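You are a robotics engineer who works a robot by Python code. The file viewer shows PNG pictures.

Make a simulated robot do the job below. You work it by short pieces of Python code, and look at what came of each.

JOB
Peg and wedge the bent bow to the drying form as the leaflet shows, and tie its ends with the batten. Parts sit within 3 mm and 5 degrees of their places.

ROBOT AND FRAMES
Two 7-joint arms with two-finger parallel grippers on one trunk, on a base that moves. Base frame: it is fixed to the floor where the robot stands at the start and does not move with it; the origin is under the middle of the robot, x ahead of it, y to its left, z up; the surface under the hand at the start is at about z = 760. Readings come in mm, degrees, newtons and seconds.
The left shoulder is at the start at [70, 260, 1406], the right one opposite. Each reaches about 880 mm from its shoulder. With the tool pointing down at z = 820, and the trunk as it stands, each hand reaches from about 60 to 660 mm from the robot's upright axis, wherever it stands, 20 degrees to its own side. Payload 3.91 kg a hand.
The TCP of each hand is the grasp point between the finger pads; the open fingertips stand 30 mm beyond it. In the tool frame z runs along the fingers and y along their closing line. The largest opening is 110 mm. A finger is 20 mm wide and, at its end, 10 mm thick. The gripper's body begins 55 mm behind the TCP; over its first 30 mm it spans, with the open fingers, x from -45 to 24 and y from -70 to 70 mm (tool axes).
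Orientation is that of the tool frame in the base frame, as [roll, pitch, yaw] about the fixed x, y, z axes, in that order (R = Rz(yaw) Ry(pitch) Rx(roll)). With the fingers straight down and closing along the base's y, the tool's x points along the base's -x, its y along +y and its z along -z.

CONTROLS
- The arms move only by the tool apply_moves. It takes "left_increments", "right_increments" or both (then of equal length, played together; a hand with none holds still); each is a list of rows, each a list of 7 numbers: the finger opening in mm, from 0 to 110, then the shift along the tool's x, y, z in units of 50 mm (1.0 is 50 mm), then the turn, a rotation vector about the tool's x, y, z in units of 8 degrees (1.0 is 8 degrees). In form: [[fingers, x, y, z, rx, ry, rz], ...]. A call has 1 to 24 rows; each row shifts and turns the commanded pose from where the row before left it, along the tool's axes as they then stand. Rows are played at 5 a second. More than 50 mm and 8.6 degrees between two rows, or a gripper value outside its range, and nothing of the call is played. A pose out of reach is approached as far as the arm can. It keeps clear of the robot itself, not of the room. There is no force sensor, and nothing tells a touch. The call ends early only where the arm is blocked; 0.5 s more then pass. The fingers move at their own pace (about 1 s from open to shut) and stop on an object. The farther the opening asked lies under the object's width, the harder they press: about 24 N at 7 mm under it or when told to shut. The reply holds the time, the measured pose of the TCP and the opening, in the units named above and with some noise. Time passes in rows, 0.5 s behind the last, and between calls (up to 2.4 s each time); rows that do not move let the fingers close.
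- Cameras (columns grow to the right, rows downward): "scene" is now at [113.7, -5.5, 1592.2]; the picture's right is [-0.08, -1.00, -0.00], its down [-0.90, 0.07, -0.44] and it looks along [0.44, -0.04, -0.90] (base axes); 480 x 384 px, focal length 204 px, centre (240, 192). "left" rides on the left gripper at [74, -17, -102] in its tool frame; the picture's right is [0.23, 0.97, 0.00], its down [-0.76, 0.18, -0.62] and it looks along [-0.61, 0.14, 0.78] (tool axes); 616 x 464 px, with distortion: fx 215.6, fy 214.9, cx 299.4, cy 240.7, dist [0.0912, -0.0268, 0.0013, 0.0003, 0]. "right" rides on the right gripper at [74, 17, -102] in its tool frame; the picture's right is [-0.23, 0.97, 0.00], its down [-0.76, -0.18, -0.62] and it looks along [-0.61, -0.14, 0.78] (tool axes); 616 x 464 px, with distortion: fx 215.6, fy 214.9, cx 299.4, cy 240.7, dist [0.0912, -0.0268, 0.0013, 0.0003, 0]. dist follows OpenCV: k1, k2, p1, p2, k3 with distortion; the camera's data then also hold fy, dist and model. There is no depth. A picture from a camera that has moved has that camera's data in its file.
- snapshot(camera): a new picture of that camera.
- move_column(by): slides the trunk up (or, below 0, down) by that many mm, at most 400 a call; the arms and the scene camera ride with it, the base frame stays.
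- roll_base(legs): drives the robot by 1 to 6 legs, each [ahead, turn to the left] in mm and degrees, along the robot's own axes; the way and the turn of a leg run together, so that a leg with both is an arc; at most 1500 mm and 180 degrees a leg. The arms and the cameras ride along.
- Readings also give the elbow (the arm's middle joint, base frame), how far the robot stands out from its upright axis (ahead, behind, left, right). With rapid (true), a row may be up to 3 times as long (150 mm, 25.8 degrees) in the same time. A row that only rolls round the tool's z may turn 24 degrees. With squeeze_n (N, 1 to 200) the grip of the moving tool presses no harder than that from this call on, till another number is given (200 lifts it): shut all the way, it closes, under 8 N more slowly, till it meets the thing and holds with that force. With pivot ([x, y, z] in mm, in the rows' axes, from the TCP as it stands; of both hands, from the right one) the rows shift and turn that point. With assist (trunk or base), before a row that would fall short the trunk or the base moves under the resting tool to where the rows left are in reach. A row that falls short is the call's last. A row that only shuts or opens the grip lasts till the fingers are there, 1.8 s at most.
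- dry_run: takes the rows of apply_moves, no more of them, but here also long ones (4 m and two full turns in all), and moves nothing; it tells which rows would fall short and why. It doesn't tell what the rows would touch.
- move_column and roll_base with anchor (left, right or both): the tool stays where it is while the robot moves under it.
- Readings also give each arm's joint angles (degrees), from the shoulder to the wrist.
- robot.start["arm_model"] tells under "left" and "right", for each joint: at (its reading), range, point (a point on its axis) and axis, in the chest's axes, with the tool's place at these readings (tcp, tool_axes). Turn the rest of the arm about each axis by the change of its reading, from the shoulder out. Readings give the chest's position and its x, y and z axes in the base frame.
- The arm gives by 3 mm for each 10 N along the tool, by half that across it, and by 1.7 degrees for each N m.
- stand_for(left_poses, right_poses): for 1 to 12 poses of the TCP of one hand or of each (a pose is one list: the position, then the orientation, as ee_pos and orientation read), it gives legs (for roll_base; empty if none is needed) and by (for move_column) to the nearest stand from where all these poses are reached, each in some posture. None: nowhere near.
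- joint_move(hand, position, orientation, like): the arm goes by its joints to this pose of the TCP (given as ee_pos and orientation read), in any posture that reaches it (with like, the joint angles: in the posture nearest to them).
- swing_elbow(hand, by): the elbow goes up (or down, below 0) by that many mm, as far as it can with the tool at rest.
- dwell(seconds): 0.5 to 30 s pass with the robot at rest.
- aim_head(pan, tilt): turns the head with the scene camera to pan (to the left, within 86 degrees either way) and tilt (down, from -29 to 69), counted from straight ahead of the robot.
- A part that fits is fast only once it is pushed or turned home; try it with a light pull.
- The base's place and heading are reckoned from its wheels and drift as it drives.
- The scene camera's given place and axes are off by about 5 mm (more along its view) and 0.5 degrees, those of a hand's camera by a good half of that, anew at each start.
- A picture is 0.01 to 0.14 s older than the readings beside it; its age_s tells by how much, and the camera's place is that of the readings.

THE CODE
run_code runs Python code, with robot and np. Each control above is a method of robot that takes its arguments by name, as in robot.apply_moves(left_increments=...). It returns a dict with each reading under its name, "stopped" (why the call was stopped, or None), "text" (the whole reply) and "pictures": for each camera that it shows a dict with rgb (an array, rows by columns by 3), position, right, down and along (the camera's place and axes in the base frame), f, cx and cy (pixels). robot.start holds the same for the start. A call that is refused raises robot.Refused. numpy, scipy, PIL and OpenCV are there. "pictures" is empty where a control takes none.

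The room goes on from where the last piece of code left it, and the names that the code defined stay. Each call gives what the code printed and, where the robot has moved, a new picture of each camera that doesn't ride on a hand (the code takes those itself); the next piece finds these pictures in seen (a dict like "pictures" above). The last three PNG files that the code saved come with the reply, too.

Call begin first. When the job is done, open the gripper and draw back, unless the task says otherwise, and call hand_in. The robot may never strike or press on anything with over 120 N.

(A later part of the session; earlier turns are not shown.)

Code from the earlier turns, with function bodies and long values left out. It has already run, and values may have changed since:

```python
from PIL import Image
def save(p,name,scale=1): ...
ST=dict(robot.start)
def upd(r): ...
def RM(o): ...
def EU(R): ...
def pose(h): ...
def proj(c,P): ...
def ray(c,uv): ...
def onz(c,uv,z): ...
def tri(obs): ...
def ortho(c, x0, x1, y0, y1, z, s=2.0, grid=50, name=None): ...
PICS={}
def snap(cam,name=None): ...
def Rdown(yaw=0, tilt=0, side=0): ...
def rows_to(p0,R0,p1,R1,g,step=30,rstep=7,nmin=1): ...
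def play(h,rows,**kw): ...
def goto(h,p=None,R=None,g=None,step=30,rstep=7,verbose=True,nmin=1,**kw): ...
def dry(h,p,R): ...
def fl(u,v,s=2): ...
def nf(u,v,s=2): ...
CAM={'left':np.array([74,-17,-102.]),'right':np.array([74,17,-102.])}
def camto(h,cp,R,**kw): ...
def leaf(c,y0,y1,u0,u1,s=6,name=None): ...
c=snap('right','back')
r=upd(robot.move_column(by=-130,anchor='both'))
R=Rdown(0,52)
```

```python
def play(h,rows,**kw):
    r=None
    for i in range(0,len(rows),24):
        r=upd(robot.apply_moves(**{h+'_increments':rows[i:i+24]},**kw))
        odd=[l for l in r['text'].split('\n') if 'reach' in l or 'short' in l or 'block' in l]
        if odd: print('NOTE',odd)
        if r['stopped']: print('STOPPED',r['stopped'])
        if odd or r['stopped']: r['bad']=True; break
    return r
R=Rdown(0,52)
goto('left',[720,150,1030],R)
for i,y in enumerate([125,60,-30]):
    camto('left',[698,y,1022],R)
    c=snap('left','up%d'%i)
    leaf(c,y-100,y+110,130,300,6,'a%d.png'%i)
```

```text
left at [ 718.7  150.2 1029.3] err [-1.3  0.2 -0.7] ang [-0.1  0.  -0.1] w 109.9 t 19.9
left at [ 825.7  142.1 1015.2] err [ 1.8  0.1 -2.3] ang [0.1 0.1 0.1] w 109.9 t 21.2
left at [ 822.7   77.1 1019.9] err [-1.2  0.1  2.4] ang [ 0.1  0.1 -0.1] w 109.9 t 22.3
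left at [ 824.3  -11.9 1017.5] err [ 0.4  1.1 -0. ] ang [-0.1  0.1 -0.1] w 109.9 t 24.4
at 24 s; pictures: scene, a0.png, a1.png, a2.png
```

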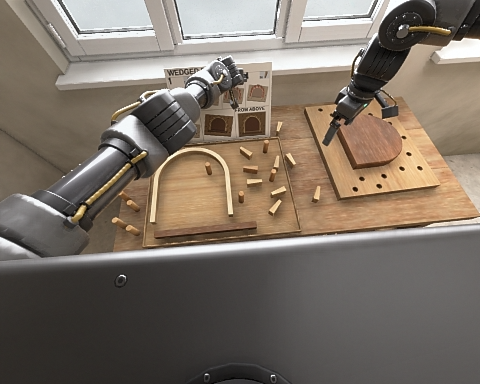

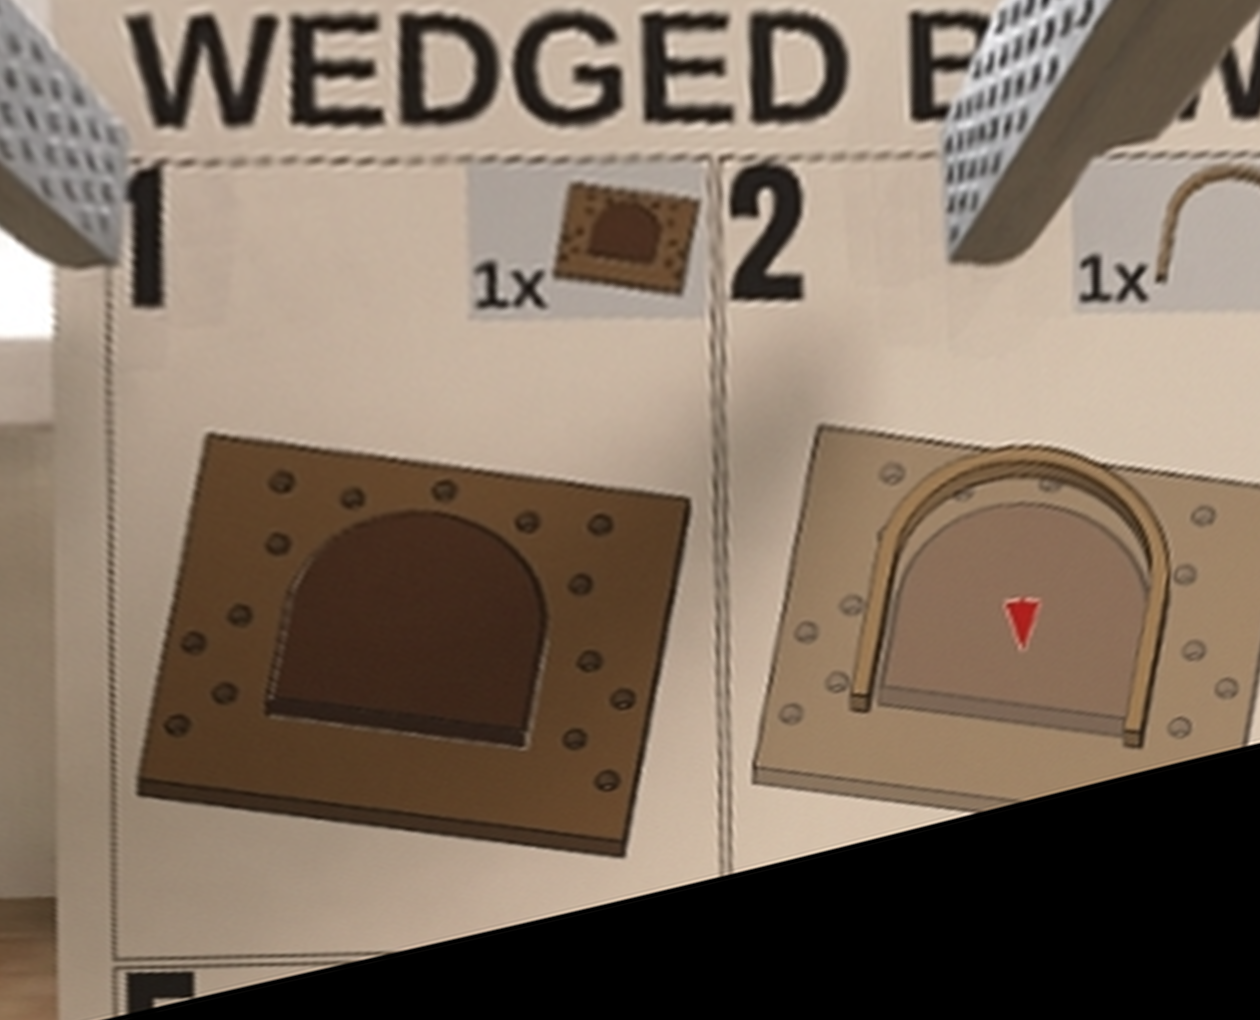

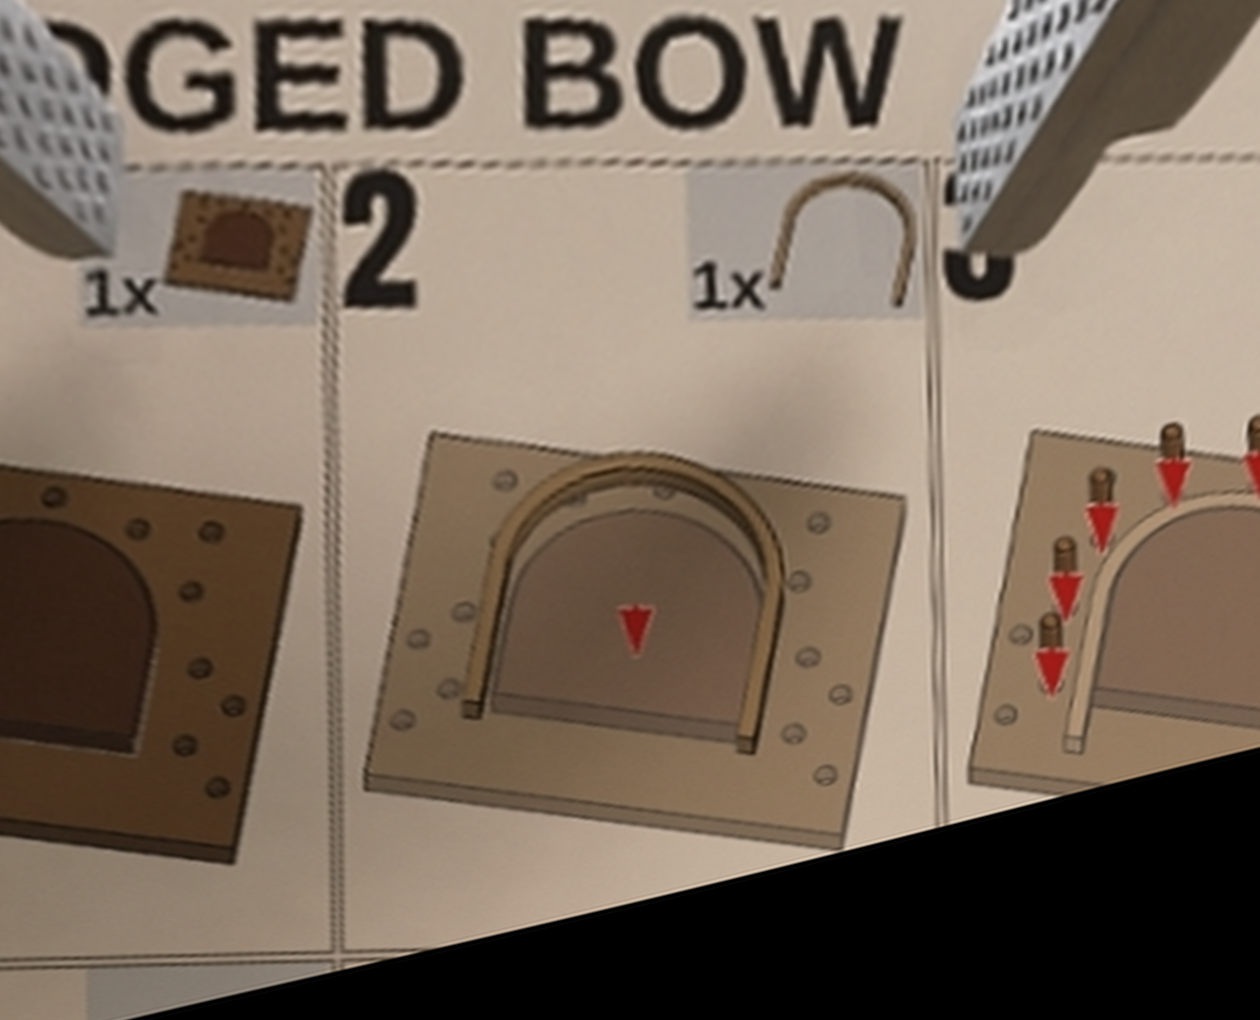

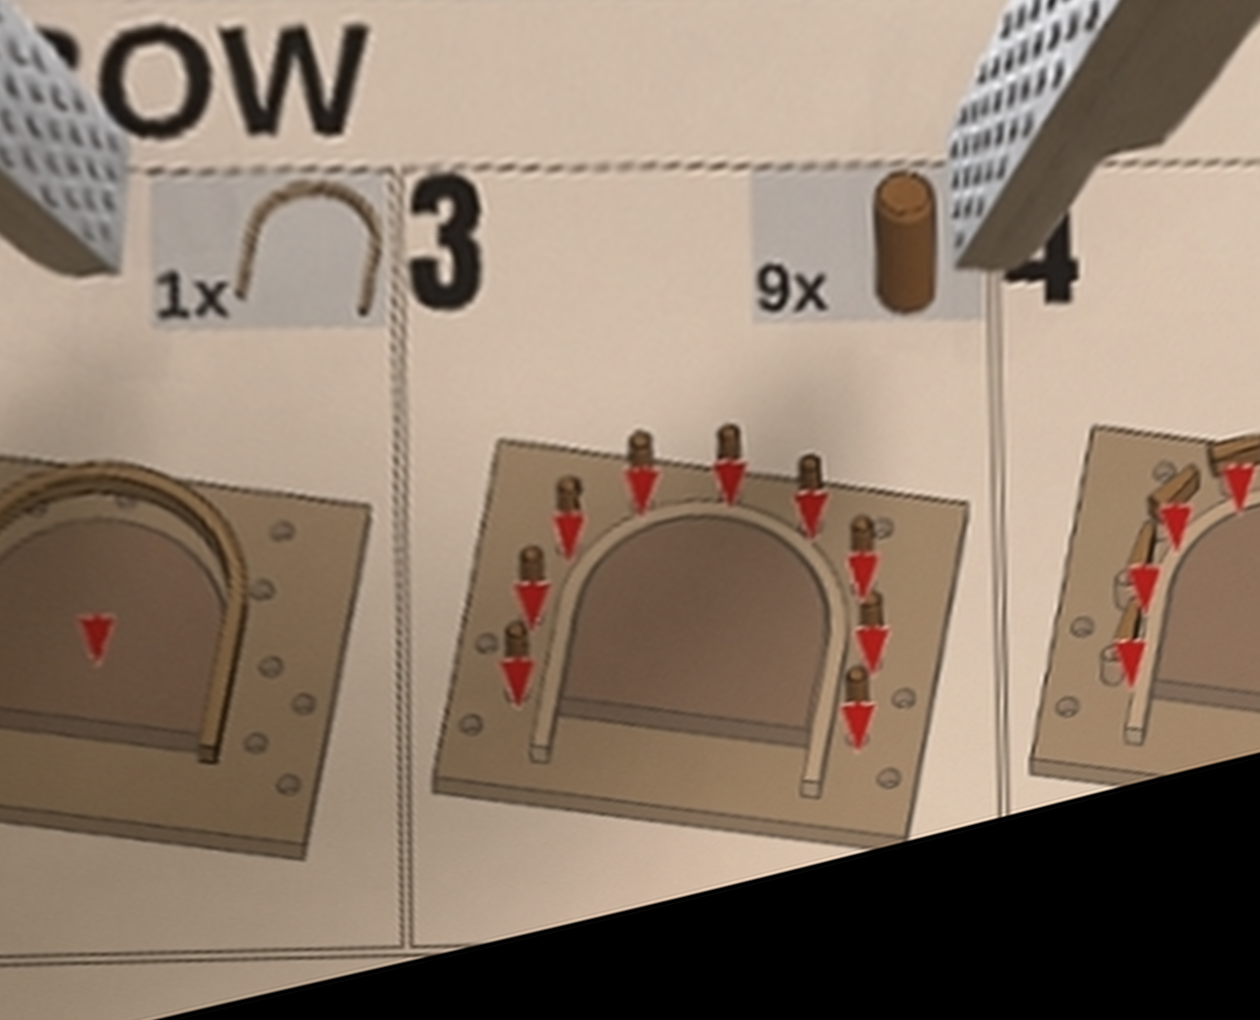

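```python
goto('left',[700,150,1060],Rdown(0,45))
goto('left',[620,330,1080],Rdown(0,30))
R=Rdown(0,54)
goto('right',[700,-200,1060],Rdown(0,45))
camto('right',[694,-130,1016],R)
c=snap('right','up3'); leaf(c,-210,-20,130,300,6,'a0.png')
R=Rdown(0,48)
goto('right',[740,-140,930],R)
camto('right',[628,-120,900],R)
c=snap('right','lo3'); leaf(c,-200,-30,0,150,8,'a1.png')
print(ST['right_joint angles'],ST['right_elbow'])
```

```text
left at [ 699.6  149.6 1058.3] err [-0.4 -0.4 -1.7] ang [-0.1 -0.3  0.2] w 109.9 t 27.1
left at [ 619.9  330.1 1081.4] err [-0.1  0.1  1.4] ang [0.3 0.4 0. ] w 109.9 t 31.1
right at [ 699.  -199.8 1061.1] err [-1.   0.2  1.1] ang [-0.2  0.1 -0. ] w 110.3 t 33.5
right at [ 821.3 -147.2 1015.8] err [ 1.3 -0.2 -0.1] ang [ 0.1 -0.1 -0. ] w 110.3 t 35.3
right at [ 739.2 -138.9  929.2] err [-0.8  1.1 -0.8] ang [0.  0.1 0. ] w 110.3 t 36.6
right at [ 753.1 -139.1  886.7] err [-0.2 -2.1 -0. ] ang [-0.   0.2  0.2] w 110.3 t 37.5
[71.4, 10.2, -111.8, 54.0, -21.9, -33.5, 125.1] [422.4, -297.1, 1194.3]
at 38 s; pictures: scene, a0.png, a1.png
```

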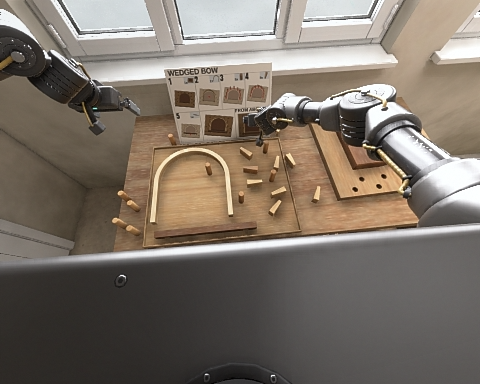

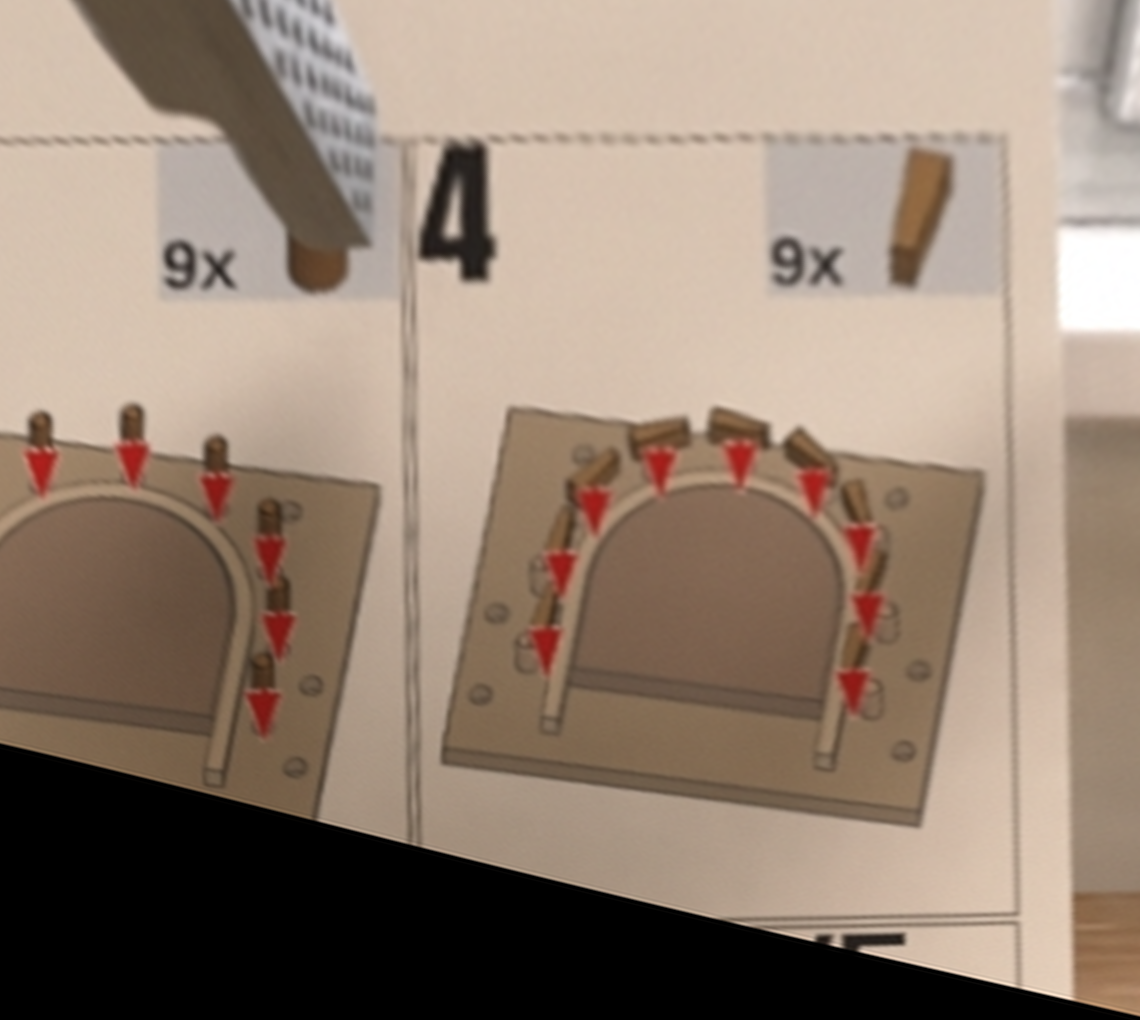

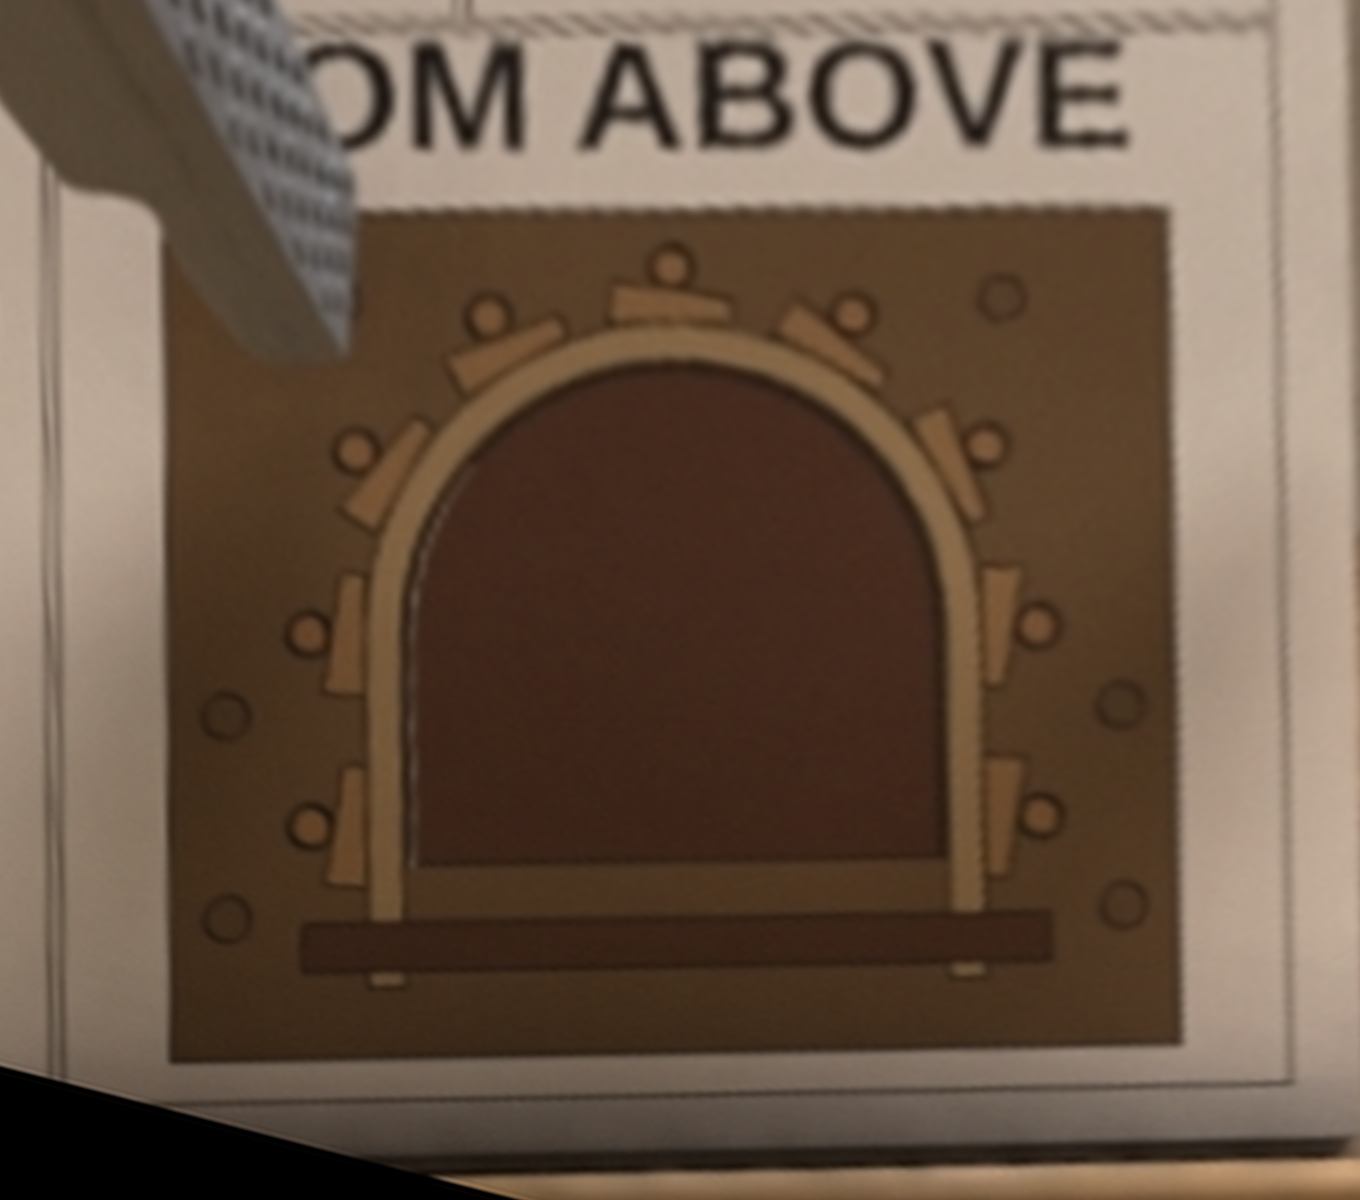

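```python
R=Rdown(0,48)
for i,p in enumerate([[630,-100,902],[634,-88,906],[632,-95,899],[636,-80,910],[633,-105,905]]):
    camto('right',p,R,verbose=False)
    snap('right','plan%d'%i)
R=Rdown(0,48)
camto('right',[630,0,902],R); c=snap('right','main0'); leaf(c,-50,130,0,150,7,'a0.png')
camto('right',[630,20,902],R); c=snap('right','main1')
leaf(PICS['plan1'],-200,-30,0,150,8,'a1.png')
goto('right',[640,-100,1000],Rdown(0,30))
```

```text
right at [754.2 -18.6 888.2] err [-1.1 -1.6 -0.5] ang [ 0.1  0.2 -0.1] w 110.3 t 43.3
right at [754.5   3.7 888.8] err [-0.8  0.7  0.1] ang [-0.1 -0.4 -0.1] w 110.3 t 44.8
right at [ 641.8 -100.4  999.9] err [ 1.8 -0.4 -0.1] ang [ 0.   0.  -0.2] w 110.3 t 47.2
at 47 s; pictures: scene, a0.png, a1.png
```

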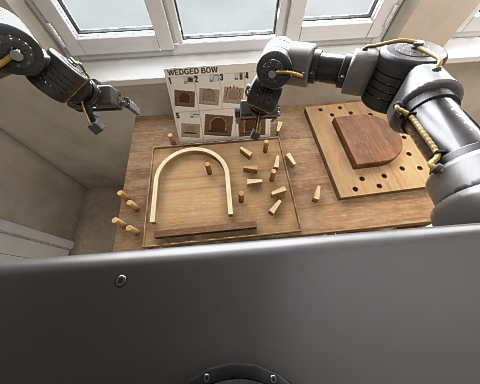

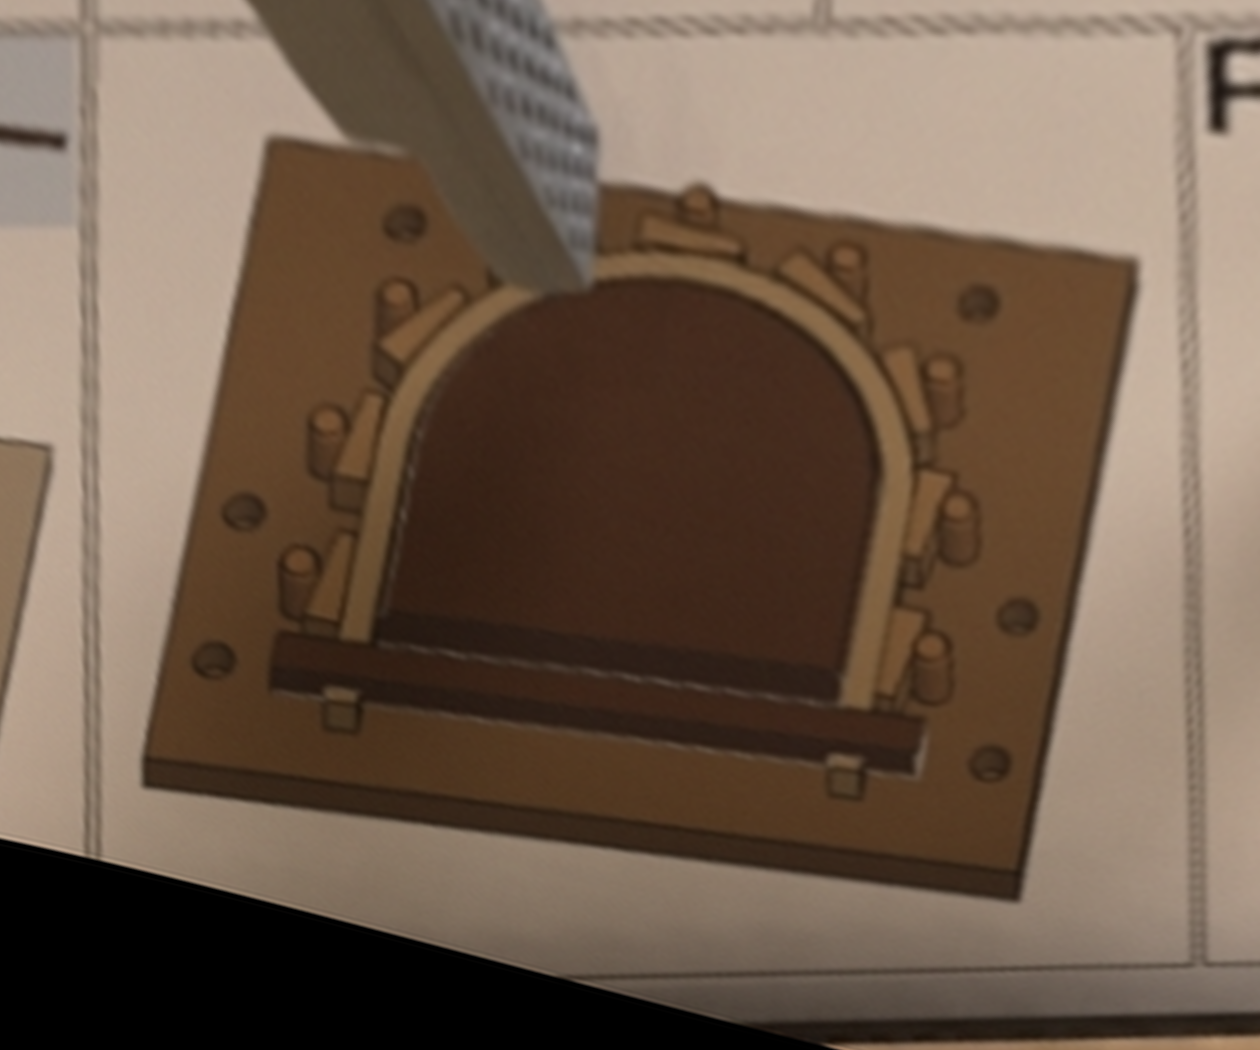

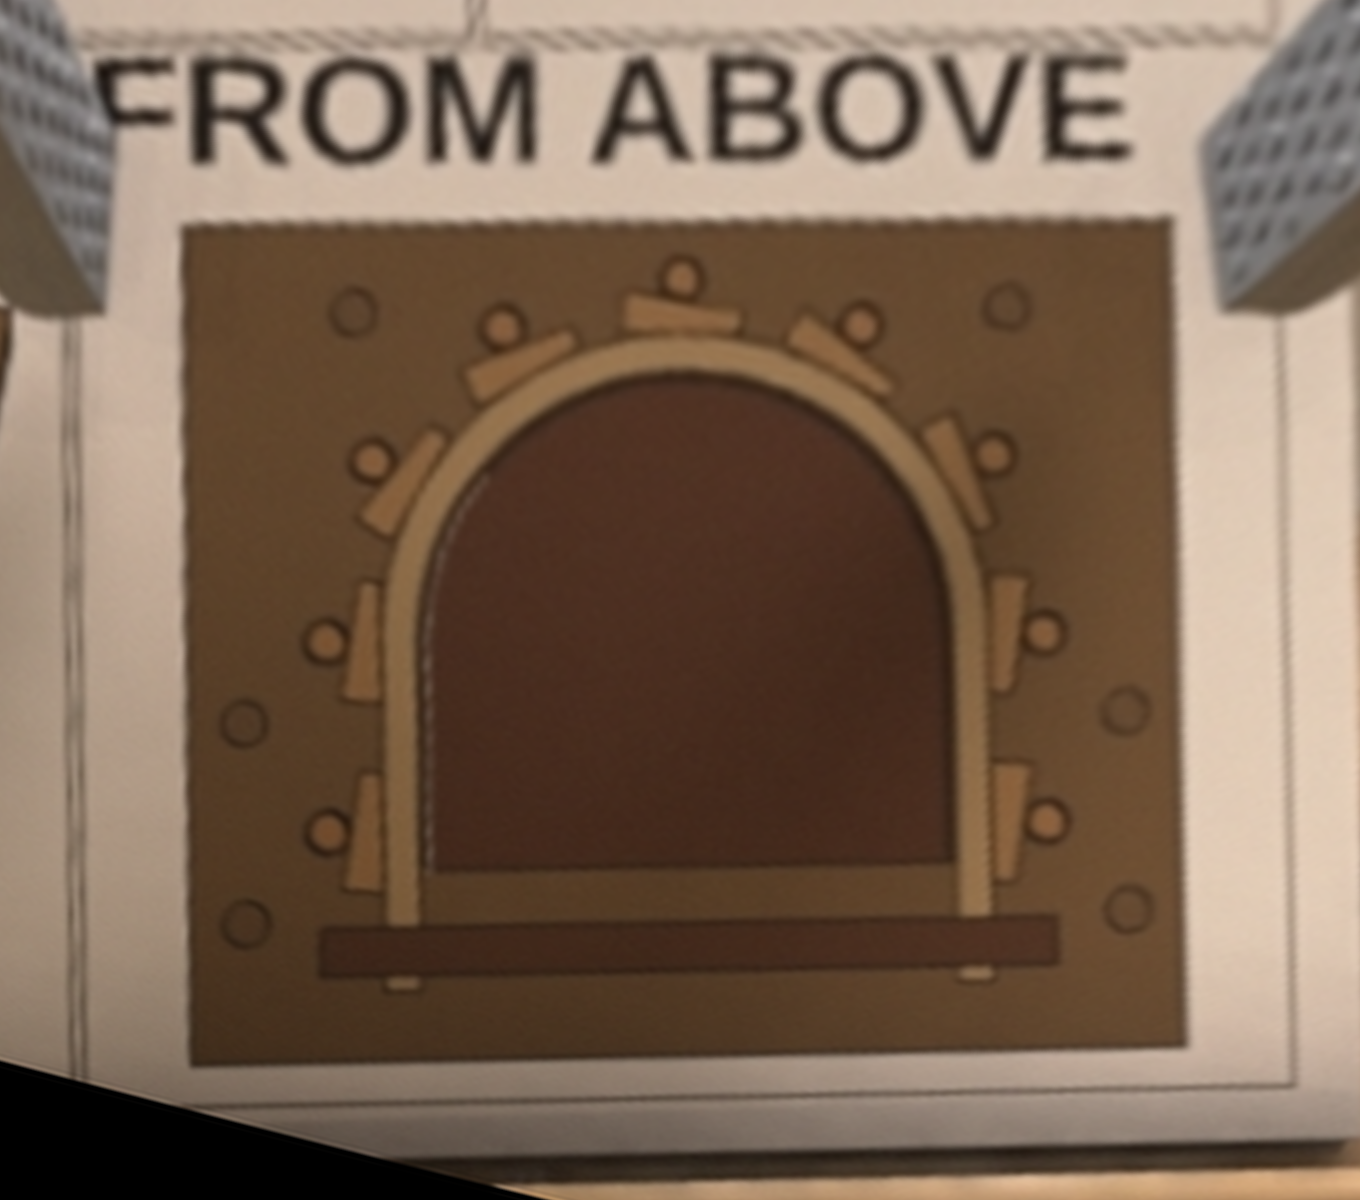

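```python
def view(c,name,s=2):
    Image.fromarray(c['rgb'][::-1,::-1]).resize((616*s,464*s),Image.LANCZOS).save(name)
goto('right',[640,-300,1080],Rdown(0,10))
print(dry('right',[680,-560,1060],Rdown(0,0)))
goto('right',[680,-560,1060],Rdown(0,0))
c=snap('right','b0'); view(c,'a0.png')
print(dry('right',[640,-560,1060],Rdown(90,0)))
goto('right',[640,-560,1060],Rdown(90,0))
c=snap('right','b1'); view(c,'a1.png')
print(ST['right_joint angles'],ST['right_elbow'])
```

```text
right at [ 640.4 -299.8 1080.2] err [0.4 0.2 0.2] ang [-0.  -0.   0.2] w 110.3 t 49.5
right hand would fall short: row 5, 6 (row 5: joint 3 at its end (1 is at the shoulder); short by 12.0 mm and 1.0 degrees; another posture of the arm reaches the last pose; with assist the robot looks for a place from which the rows are in reach)
NOTE ['right hand out of reach, approached as far as the arm can: row 8 (row 8: joint 3 at its end (1 is at the shoulder); short by 25.0 mm and 1.0 degrees)']
right at [ 672.2 -505.4 1064.1] err [-7.8 54.6  4.1] ang [-0.  -2.3 -0.1] w 110.3 t 51.6
right hand would fall short: row 8 (row 8: joint 3 at its end (1 is at the shoulder); short by 6.0 mm and 8.0 degrees; another posture of the arm reaches the last pose; with assist the robot looks for a place from which the rows are in reach)
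NOTE ['right hand out of reach, approached as far as the arm can: row 9 (row 9: joint 3 at its end (1 is at the shoulder); short by 6.0 mm and 7.0 degrees)']
right at [ 649.9 -540.1 1061.8] err [ 9.9 19.9  1.8] ang [  0.7  -1.  -34.6] w 110.3 t 53.8
[94.1, 25.5, -145.3, 19.5, -68.8, 51.5, 37.5] [418.9, -407.4, 1323.4]
at 54 s; pictures: scene, a0.png, a1.png
```

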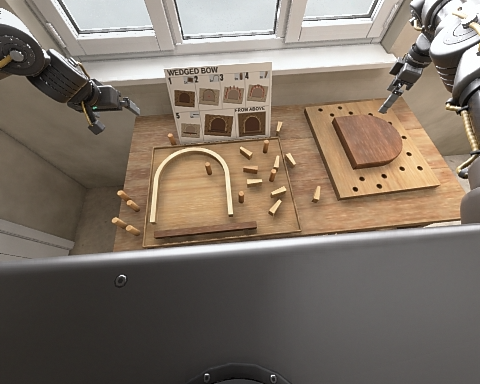

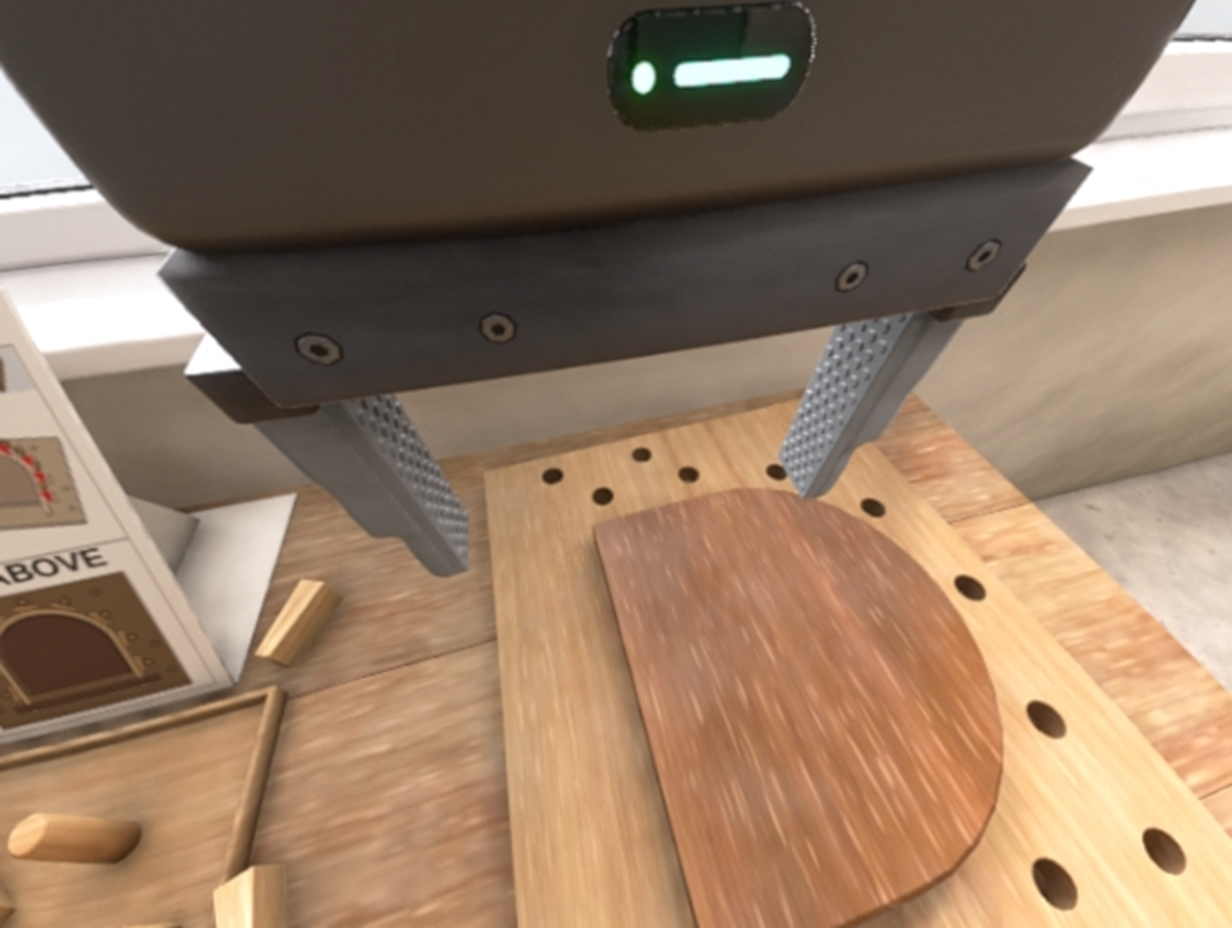

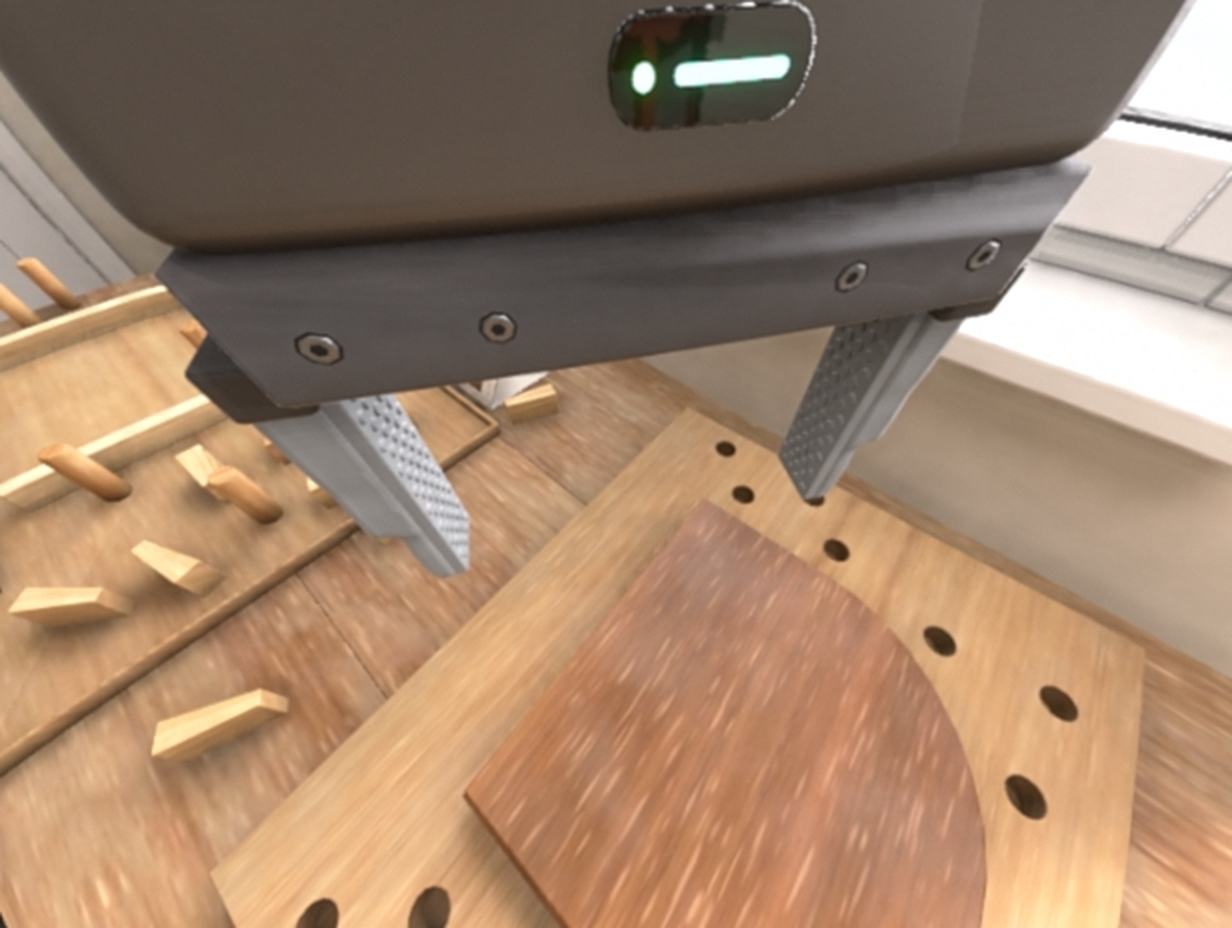

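```python
b0,b1=PICS['b0'],PICS['b1']
prs={'far outer1':((553,476),(725,449)),'far in1':((602,496),(743,494)),'far in2':((688,474),(836,550)),'in3':((776,471),(939,641)),'in4':((873,508),(1026,797)),'corner':((486,470),(689,408)),'formcorner':((594,526),(703,499))}
for k,(a,b) in prs.items(): print(k,tri([(b0,fl(*a)),(b1,fl(*b))]))
AM=robot.start['arm_model']
def fk(h,q,full=False):
    m=AM[h]; R=np.eye(3); t=np.zeros(3); pts=[];axs=[]
    for i in range(7):
        a=np.array(m['axis'][i],float); a/=np.linalg.norm(a); p=np.array(m['point'][i],float)
        pts.append(R@p+t); axs.append(R@a)
        th=np.radians(q[i]-m['at'][i]); K=np.array([[0,-a[2],a[1]],[a[2],0,-a[0]],[-a[1],a[0],0]])
        Ri=np.eye(3)+np.sin(th)*K+(1-np.cos(th))*K@K
        t=R@(p-Ri@p)+t; R=R@Ri
    P=R@np.array(m['tcp'])+t; T=R@np.array(m['tool_axes']).T
    return (P,T,np.array(pts),np.array(axs)) if full else (P,T)
def chest(): return np.array(ST['chest position'],float),np.array(ST['chest axes'],float).T
for h in('left','right'):
    P,T=fk(h,ST[h+'_joint angles']); cp,cR=chest()
    print(cp+cR@P,ST[h+'_ee_pos'],EU(cR@T),ST[h+'_orientation'])
    print(fk(h,np.zeros(7),True))
ortho(seen['scene'],200,1000,-1000,500,760,1.0,name='o.png')
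```

```text
far outer1 (array([ 880.3, -467.3,  799.6]), [0.2498548229658171, 0.24972775178042228])
far in1 (array([ 845.6, -513. ,  796.7]), [0.40485618094157344, 0.4183820307128444])
far in2 (array([ 851.4, -607. ,  796.7]), [0.14537798467503318, 0.18589954906722006])
in3 (array([ 832.5, -697.4,  797.8]), [0.11476808649573272, 0.14057366515959918])
in4 (array([ 770.2, -766.3,  798.8]), [0.3637905672467625, 0.5613509461355396])
corner (array([ 906.1, -399.2,  797.5]), [0.04436272972358989, 0.045012978999813096])
formcorner (array([ 789.8, -498.1,  835.6]), [0.4768457313430032, 0.4613064033953331])
[ 620.9  330.6 1080.9] [620.9, 330.4, 1081.5] [179.7  29.6 179.7] [179.7, 29.7, 179.8]
(array([  69.7,  260.2, -877.9]), array([[-1., -0.,  0.],
       [-0.,  1., -0.],
       [-0., -0., -1.]]), array([[  69.7,  188. ,    0.1],
       [  69.6,  260.4,    0. ],
       [  69.7,  260.3, -113.5],
       [ 100.7,  260.3, -378.3],
       [  69.8,  260.2, -610.4],
       [  69.7,  260.3, -687.9],
       [  69.7,  260.2, -742.9]]), array([[ 0., -1.,  0.],
       [ 1.,  0.,  0.],
       [-0.,  0.,  1.],
       [ 0., -1.,  0.],
       [ 1.,  0.,  0.],
       [ 0., -1.,  0.],
       [-0.,  0.,  1.]]))
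[ 649.9 -538.9 1061.2] [649.9, -540.1, 1061.8] [-179.3    1.1 -124.6] [-179.3, 0.9, -124.6]
(array([  69.7, -259.9, -878. ]), array([[-1.,  0.,  0.],
       [ 0.,  1., -0.],
       [-0., -0., -1.]]), array([[  69.7, -187.6,    0.1],
       [  69.7, -259.9,    0.1],
       [  69.7, -259.9, -113.5],
       [ 100.8, -260. , -378.3],
       [  69.8, -260. , -610.4],
       [  69.8, -259.9, -688. ],
       [  69.8, -259.9, -743. ]]), array([[ 0., -1.,  0.],
       [-1., -0., -0.],
       [ 0., -0., -1.],
       [-0., -1.,  0.],
       [-1.,  0., -0.],
       [ 0., -1.,  0.],
       [ 0., -0., -1.]]))
at 54 s; pictures: o.png
```

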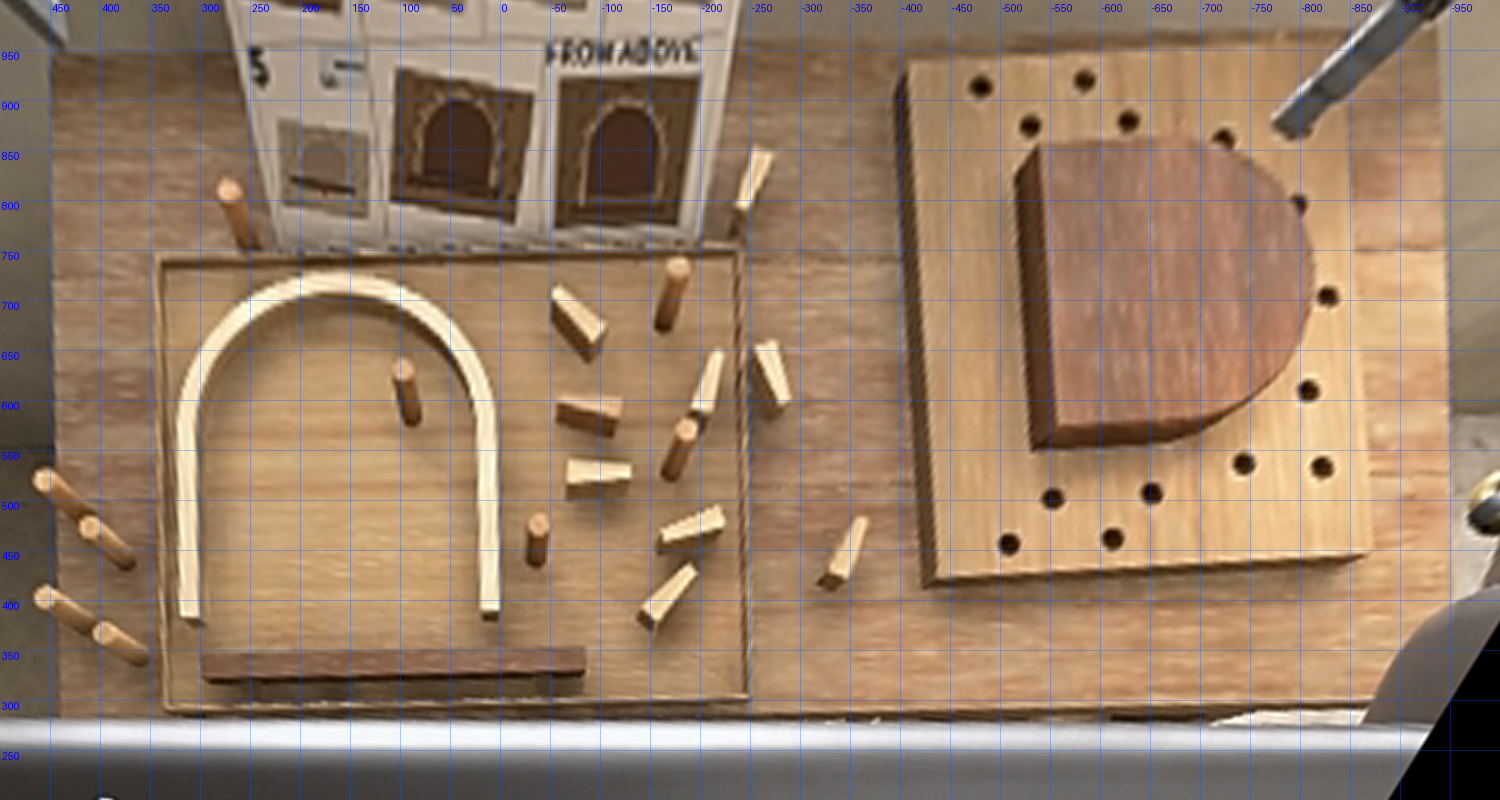

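```python
goto('right',[560,-380,1080],Rdown(40,0))
r=upd(robot.aim_head(pan=-85,tilt=55)); print(r['pictures'].keys())
c=snap('scene','sR'); save(c,'a0.png',2)
r=upd(robot.aim_head(pan=85,tilt=55))
c=snap('scene','sL'); save(c,'a1.png',2)
r=upd(robot.aim_head(pan=-15,tilt=50))
```

```text
right at [ 558.6 -379.2 1080.7] err [-1.4  0.8  0.7] ang [ 0.2  0.1 -0.1] w 110.3 t 56.0
dict_keys([])
at 63 s; pictures: scene, a0.png, a1.png
```

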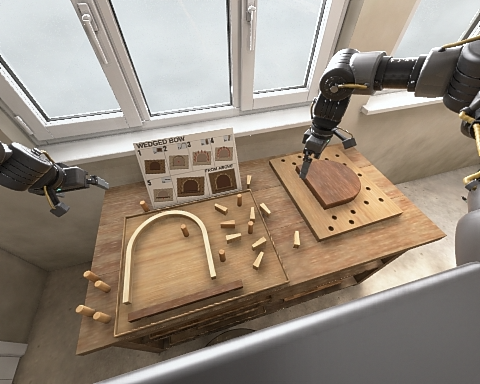

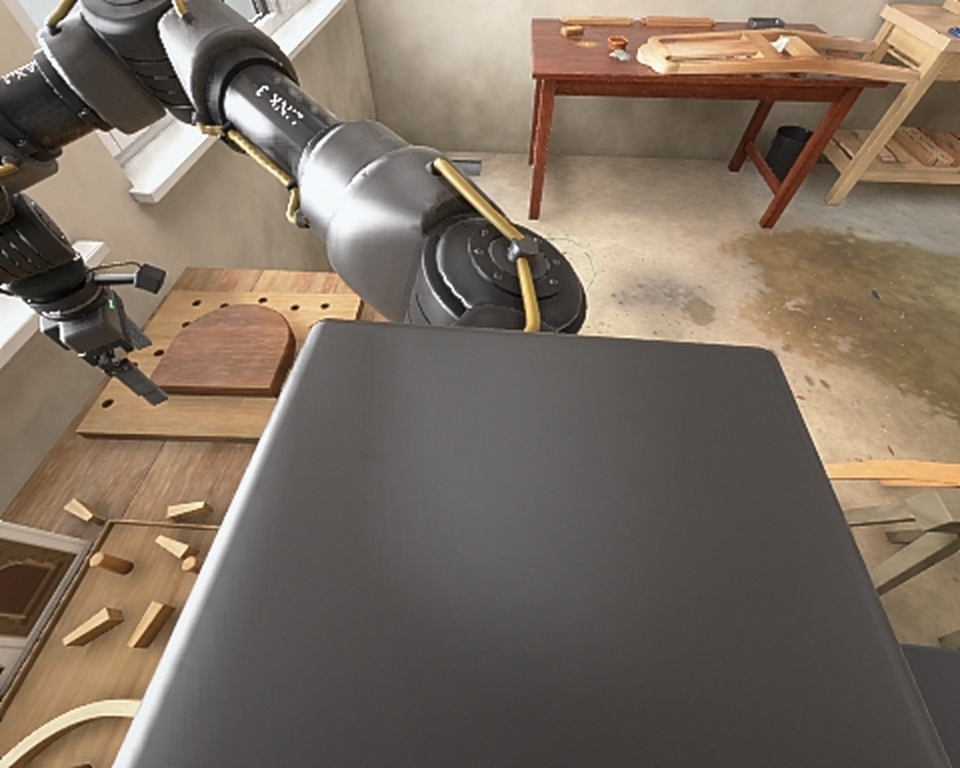

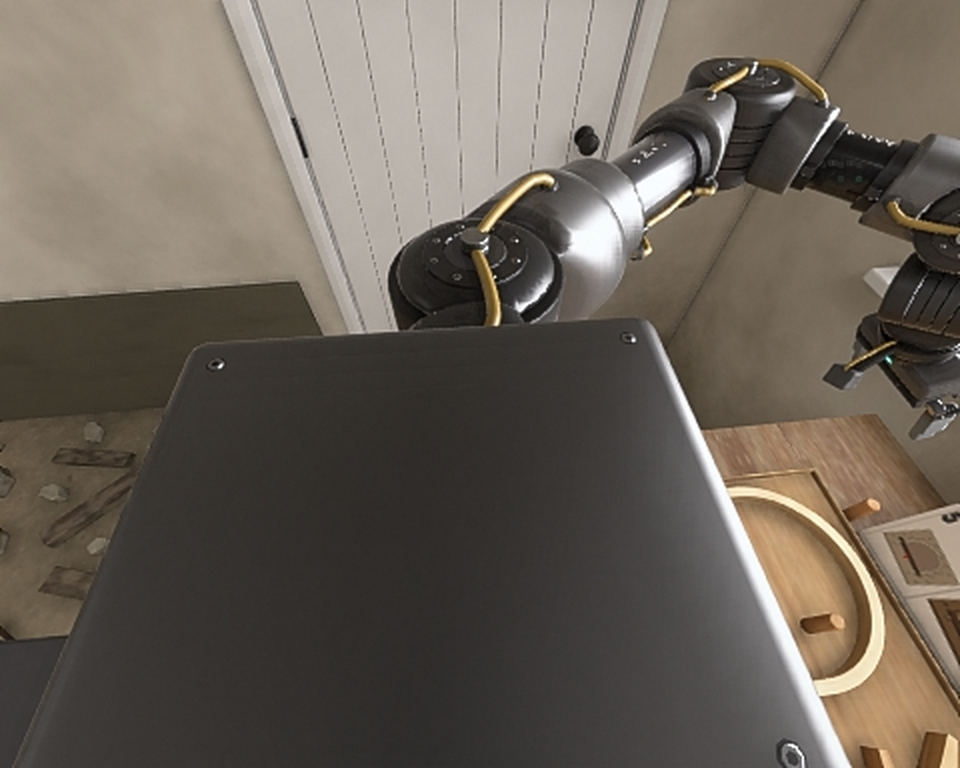

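```python
r=upd(robot.aim_head(pan=-15,tilt=35))
c=snap('scene','sF'); print({k:v for k,v in c.items() if k!='rgb'})
save(c,'a0.png',3)
print(dry('right',[250,-600,1000],Rdown(60,0)))
print(ST['right_joint angles'])
```

```text
{'position': array([ 138.1,  -23.6, 1547.6]), 'right': array([-0.3, -1. ,  0. ]), 'down': array([-0.6,  0.1, -0.8]), 'along': array([ 0.8, -0.2, -0.6]), 'f': 204.4, 'cx': 240.0, 'cy': 192.0, 'age_s': 0.039}
every row is in reach
[108.6, 42.2, -119.5, 89.3, -73.3, 14.2, 95.6]
at 64 s; pictures: scene, a0.png
```

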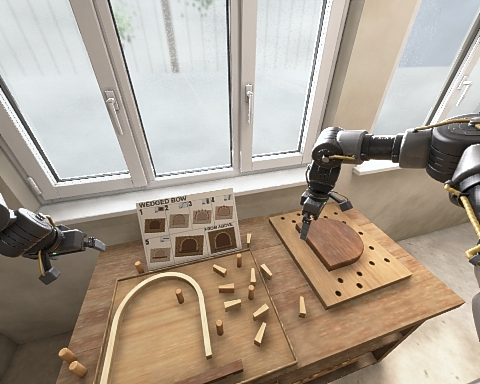

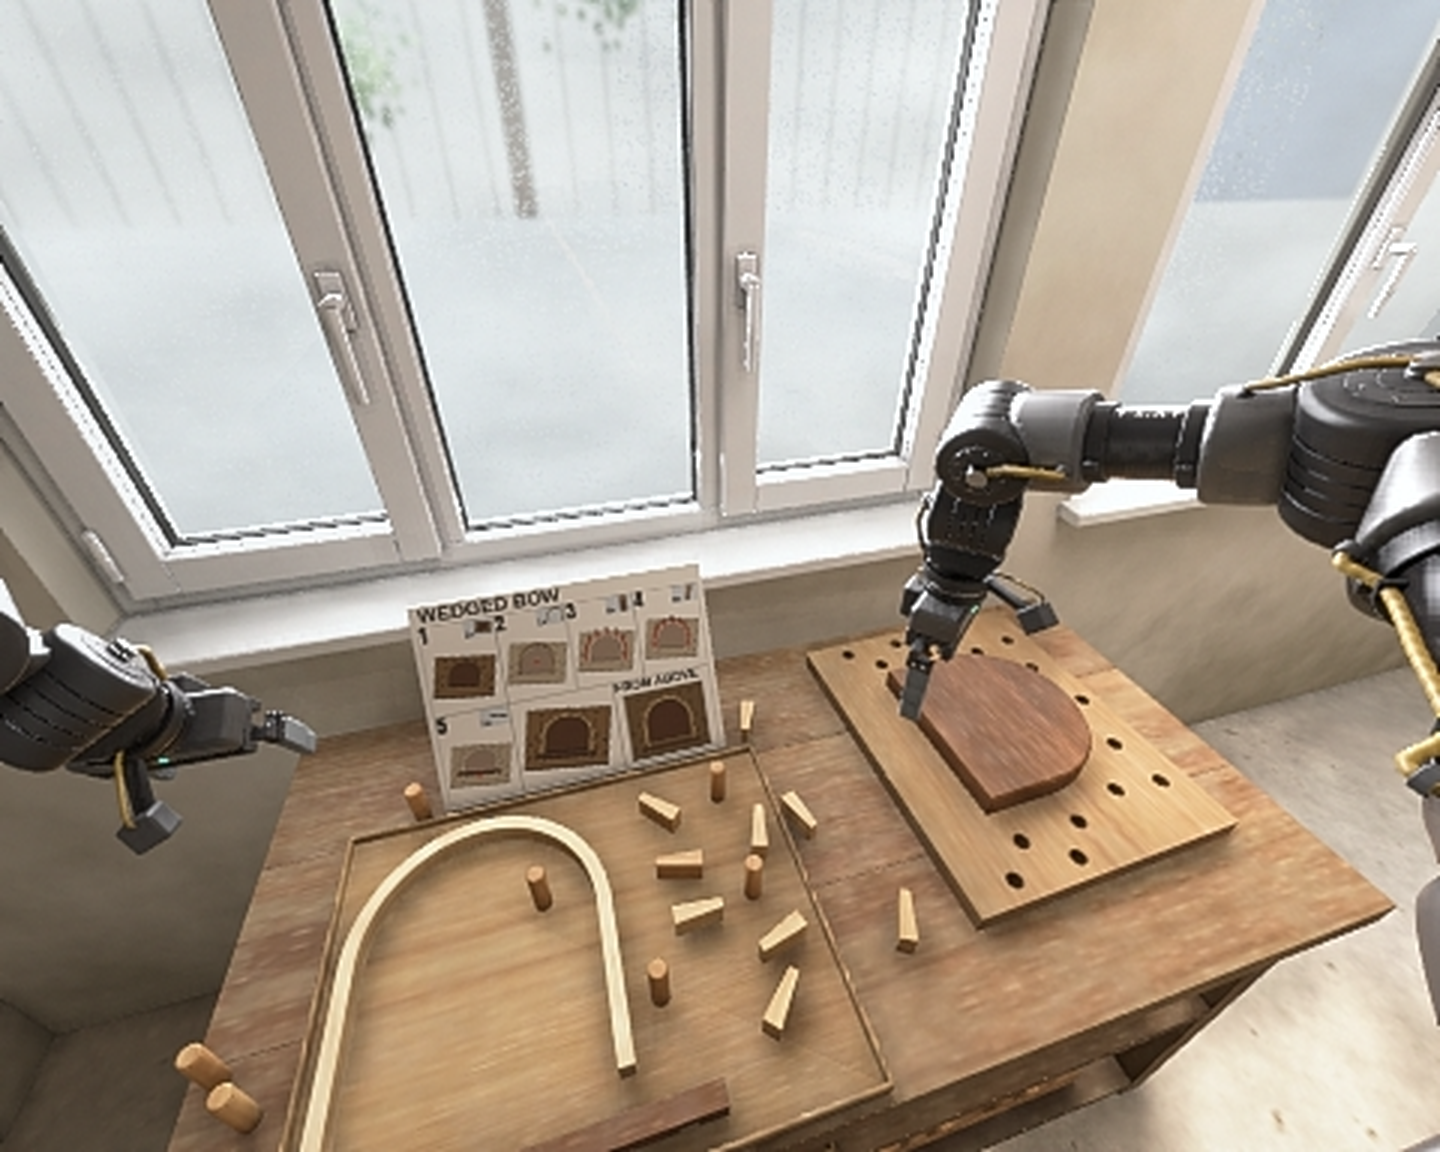

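```python
upd(robot.aim_head(pan=-15,tilt=52))
goto('right',[350,-560,1050],Rdown(40,0))
print(dry('right',[100,-680,950],Rdown(50,20)))
r=goto('right',[100,-680,950],Rdown(50,20))
print(ST['right_joint angles'],ST['right_elbow'])
print(dry('right',[100,-680,650],Rdown(50,25)))
c=snap('right','u0'); view(c,'a0.png')
```

```text
right at [ 352.  -559.5 1051.2] err [2.  0.5 1.2] ang [-0.1  0.1 -0.1] w 110.3 t 68.1
every row is in reach
right at [  98.9 -680.4  950. ] err [-1.1 -0.4  0. ] ang [-0.1  0.1  0. ] w 110.3 t 72.5
[86.1, 120.5, -118.9, 91.2, -53.8, 20.9, 11.3] [-98.5, -600.1, 1329.2]
right hand would fall short: row 7 (row 7: the arm is stretched; short by 15.0 mm and 0.0 degrees; the last pose is in reach with the trunk moved by -100.0 mm; with assist the robot looks for a place from which the rows are in reach)
at 72 s; pictures: scene, a0.png
```

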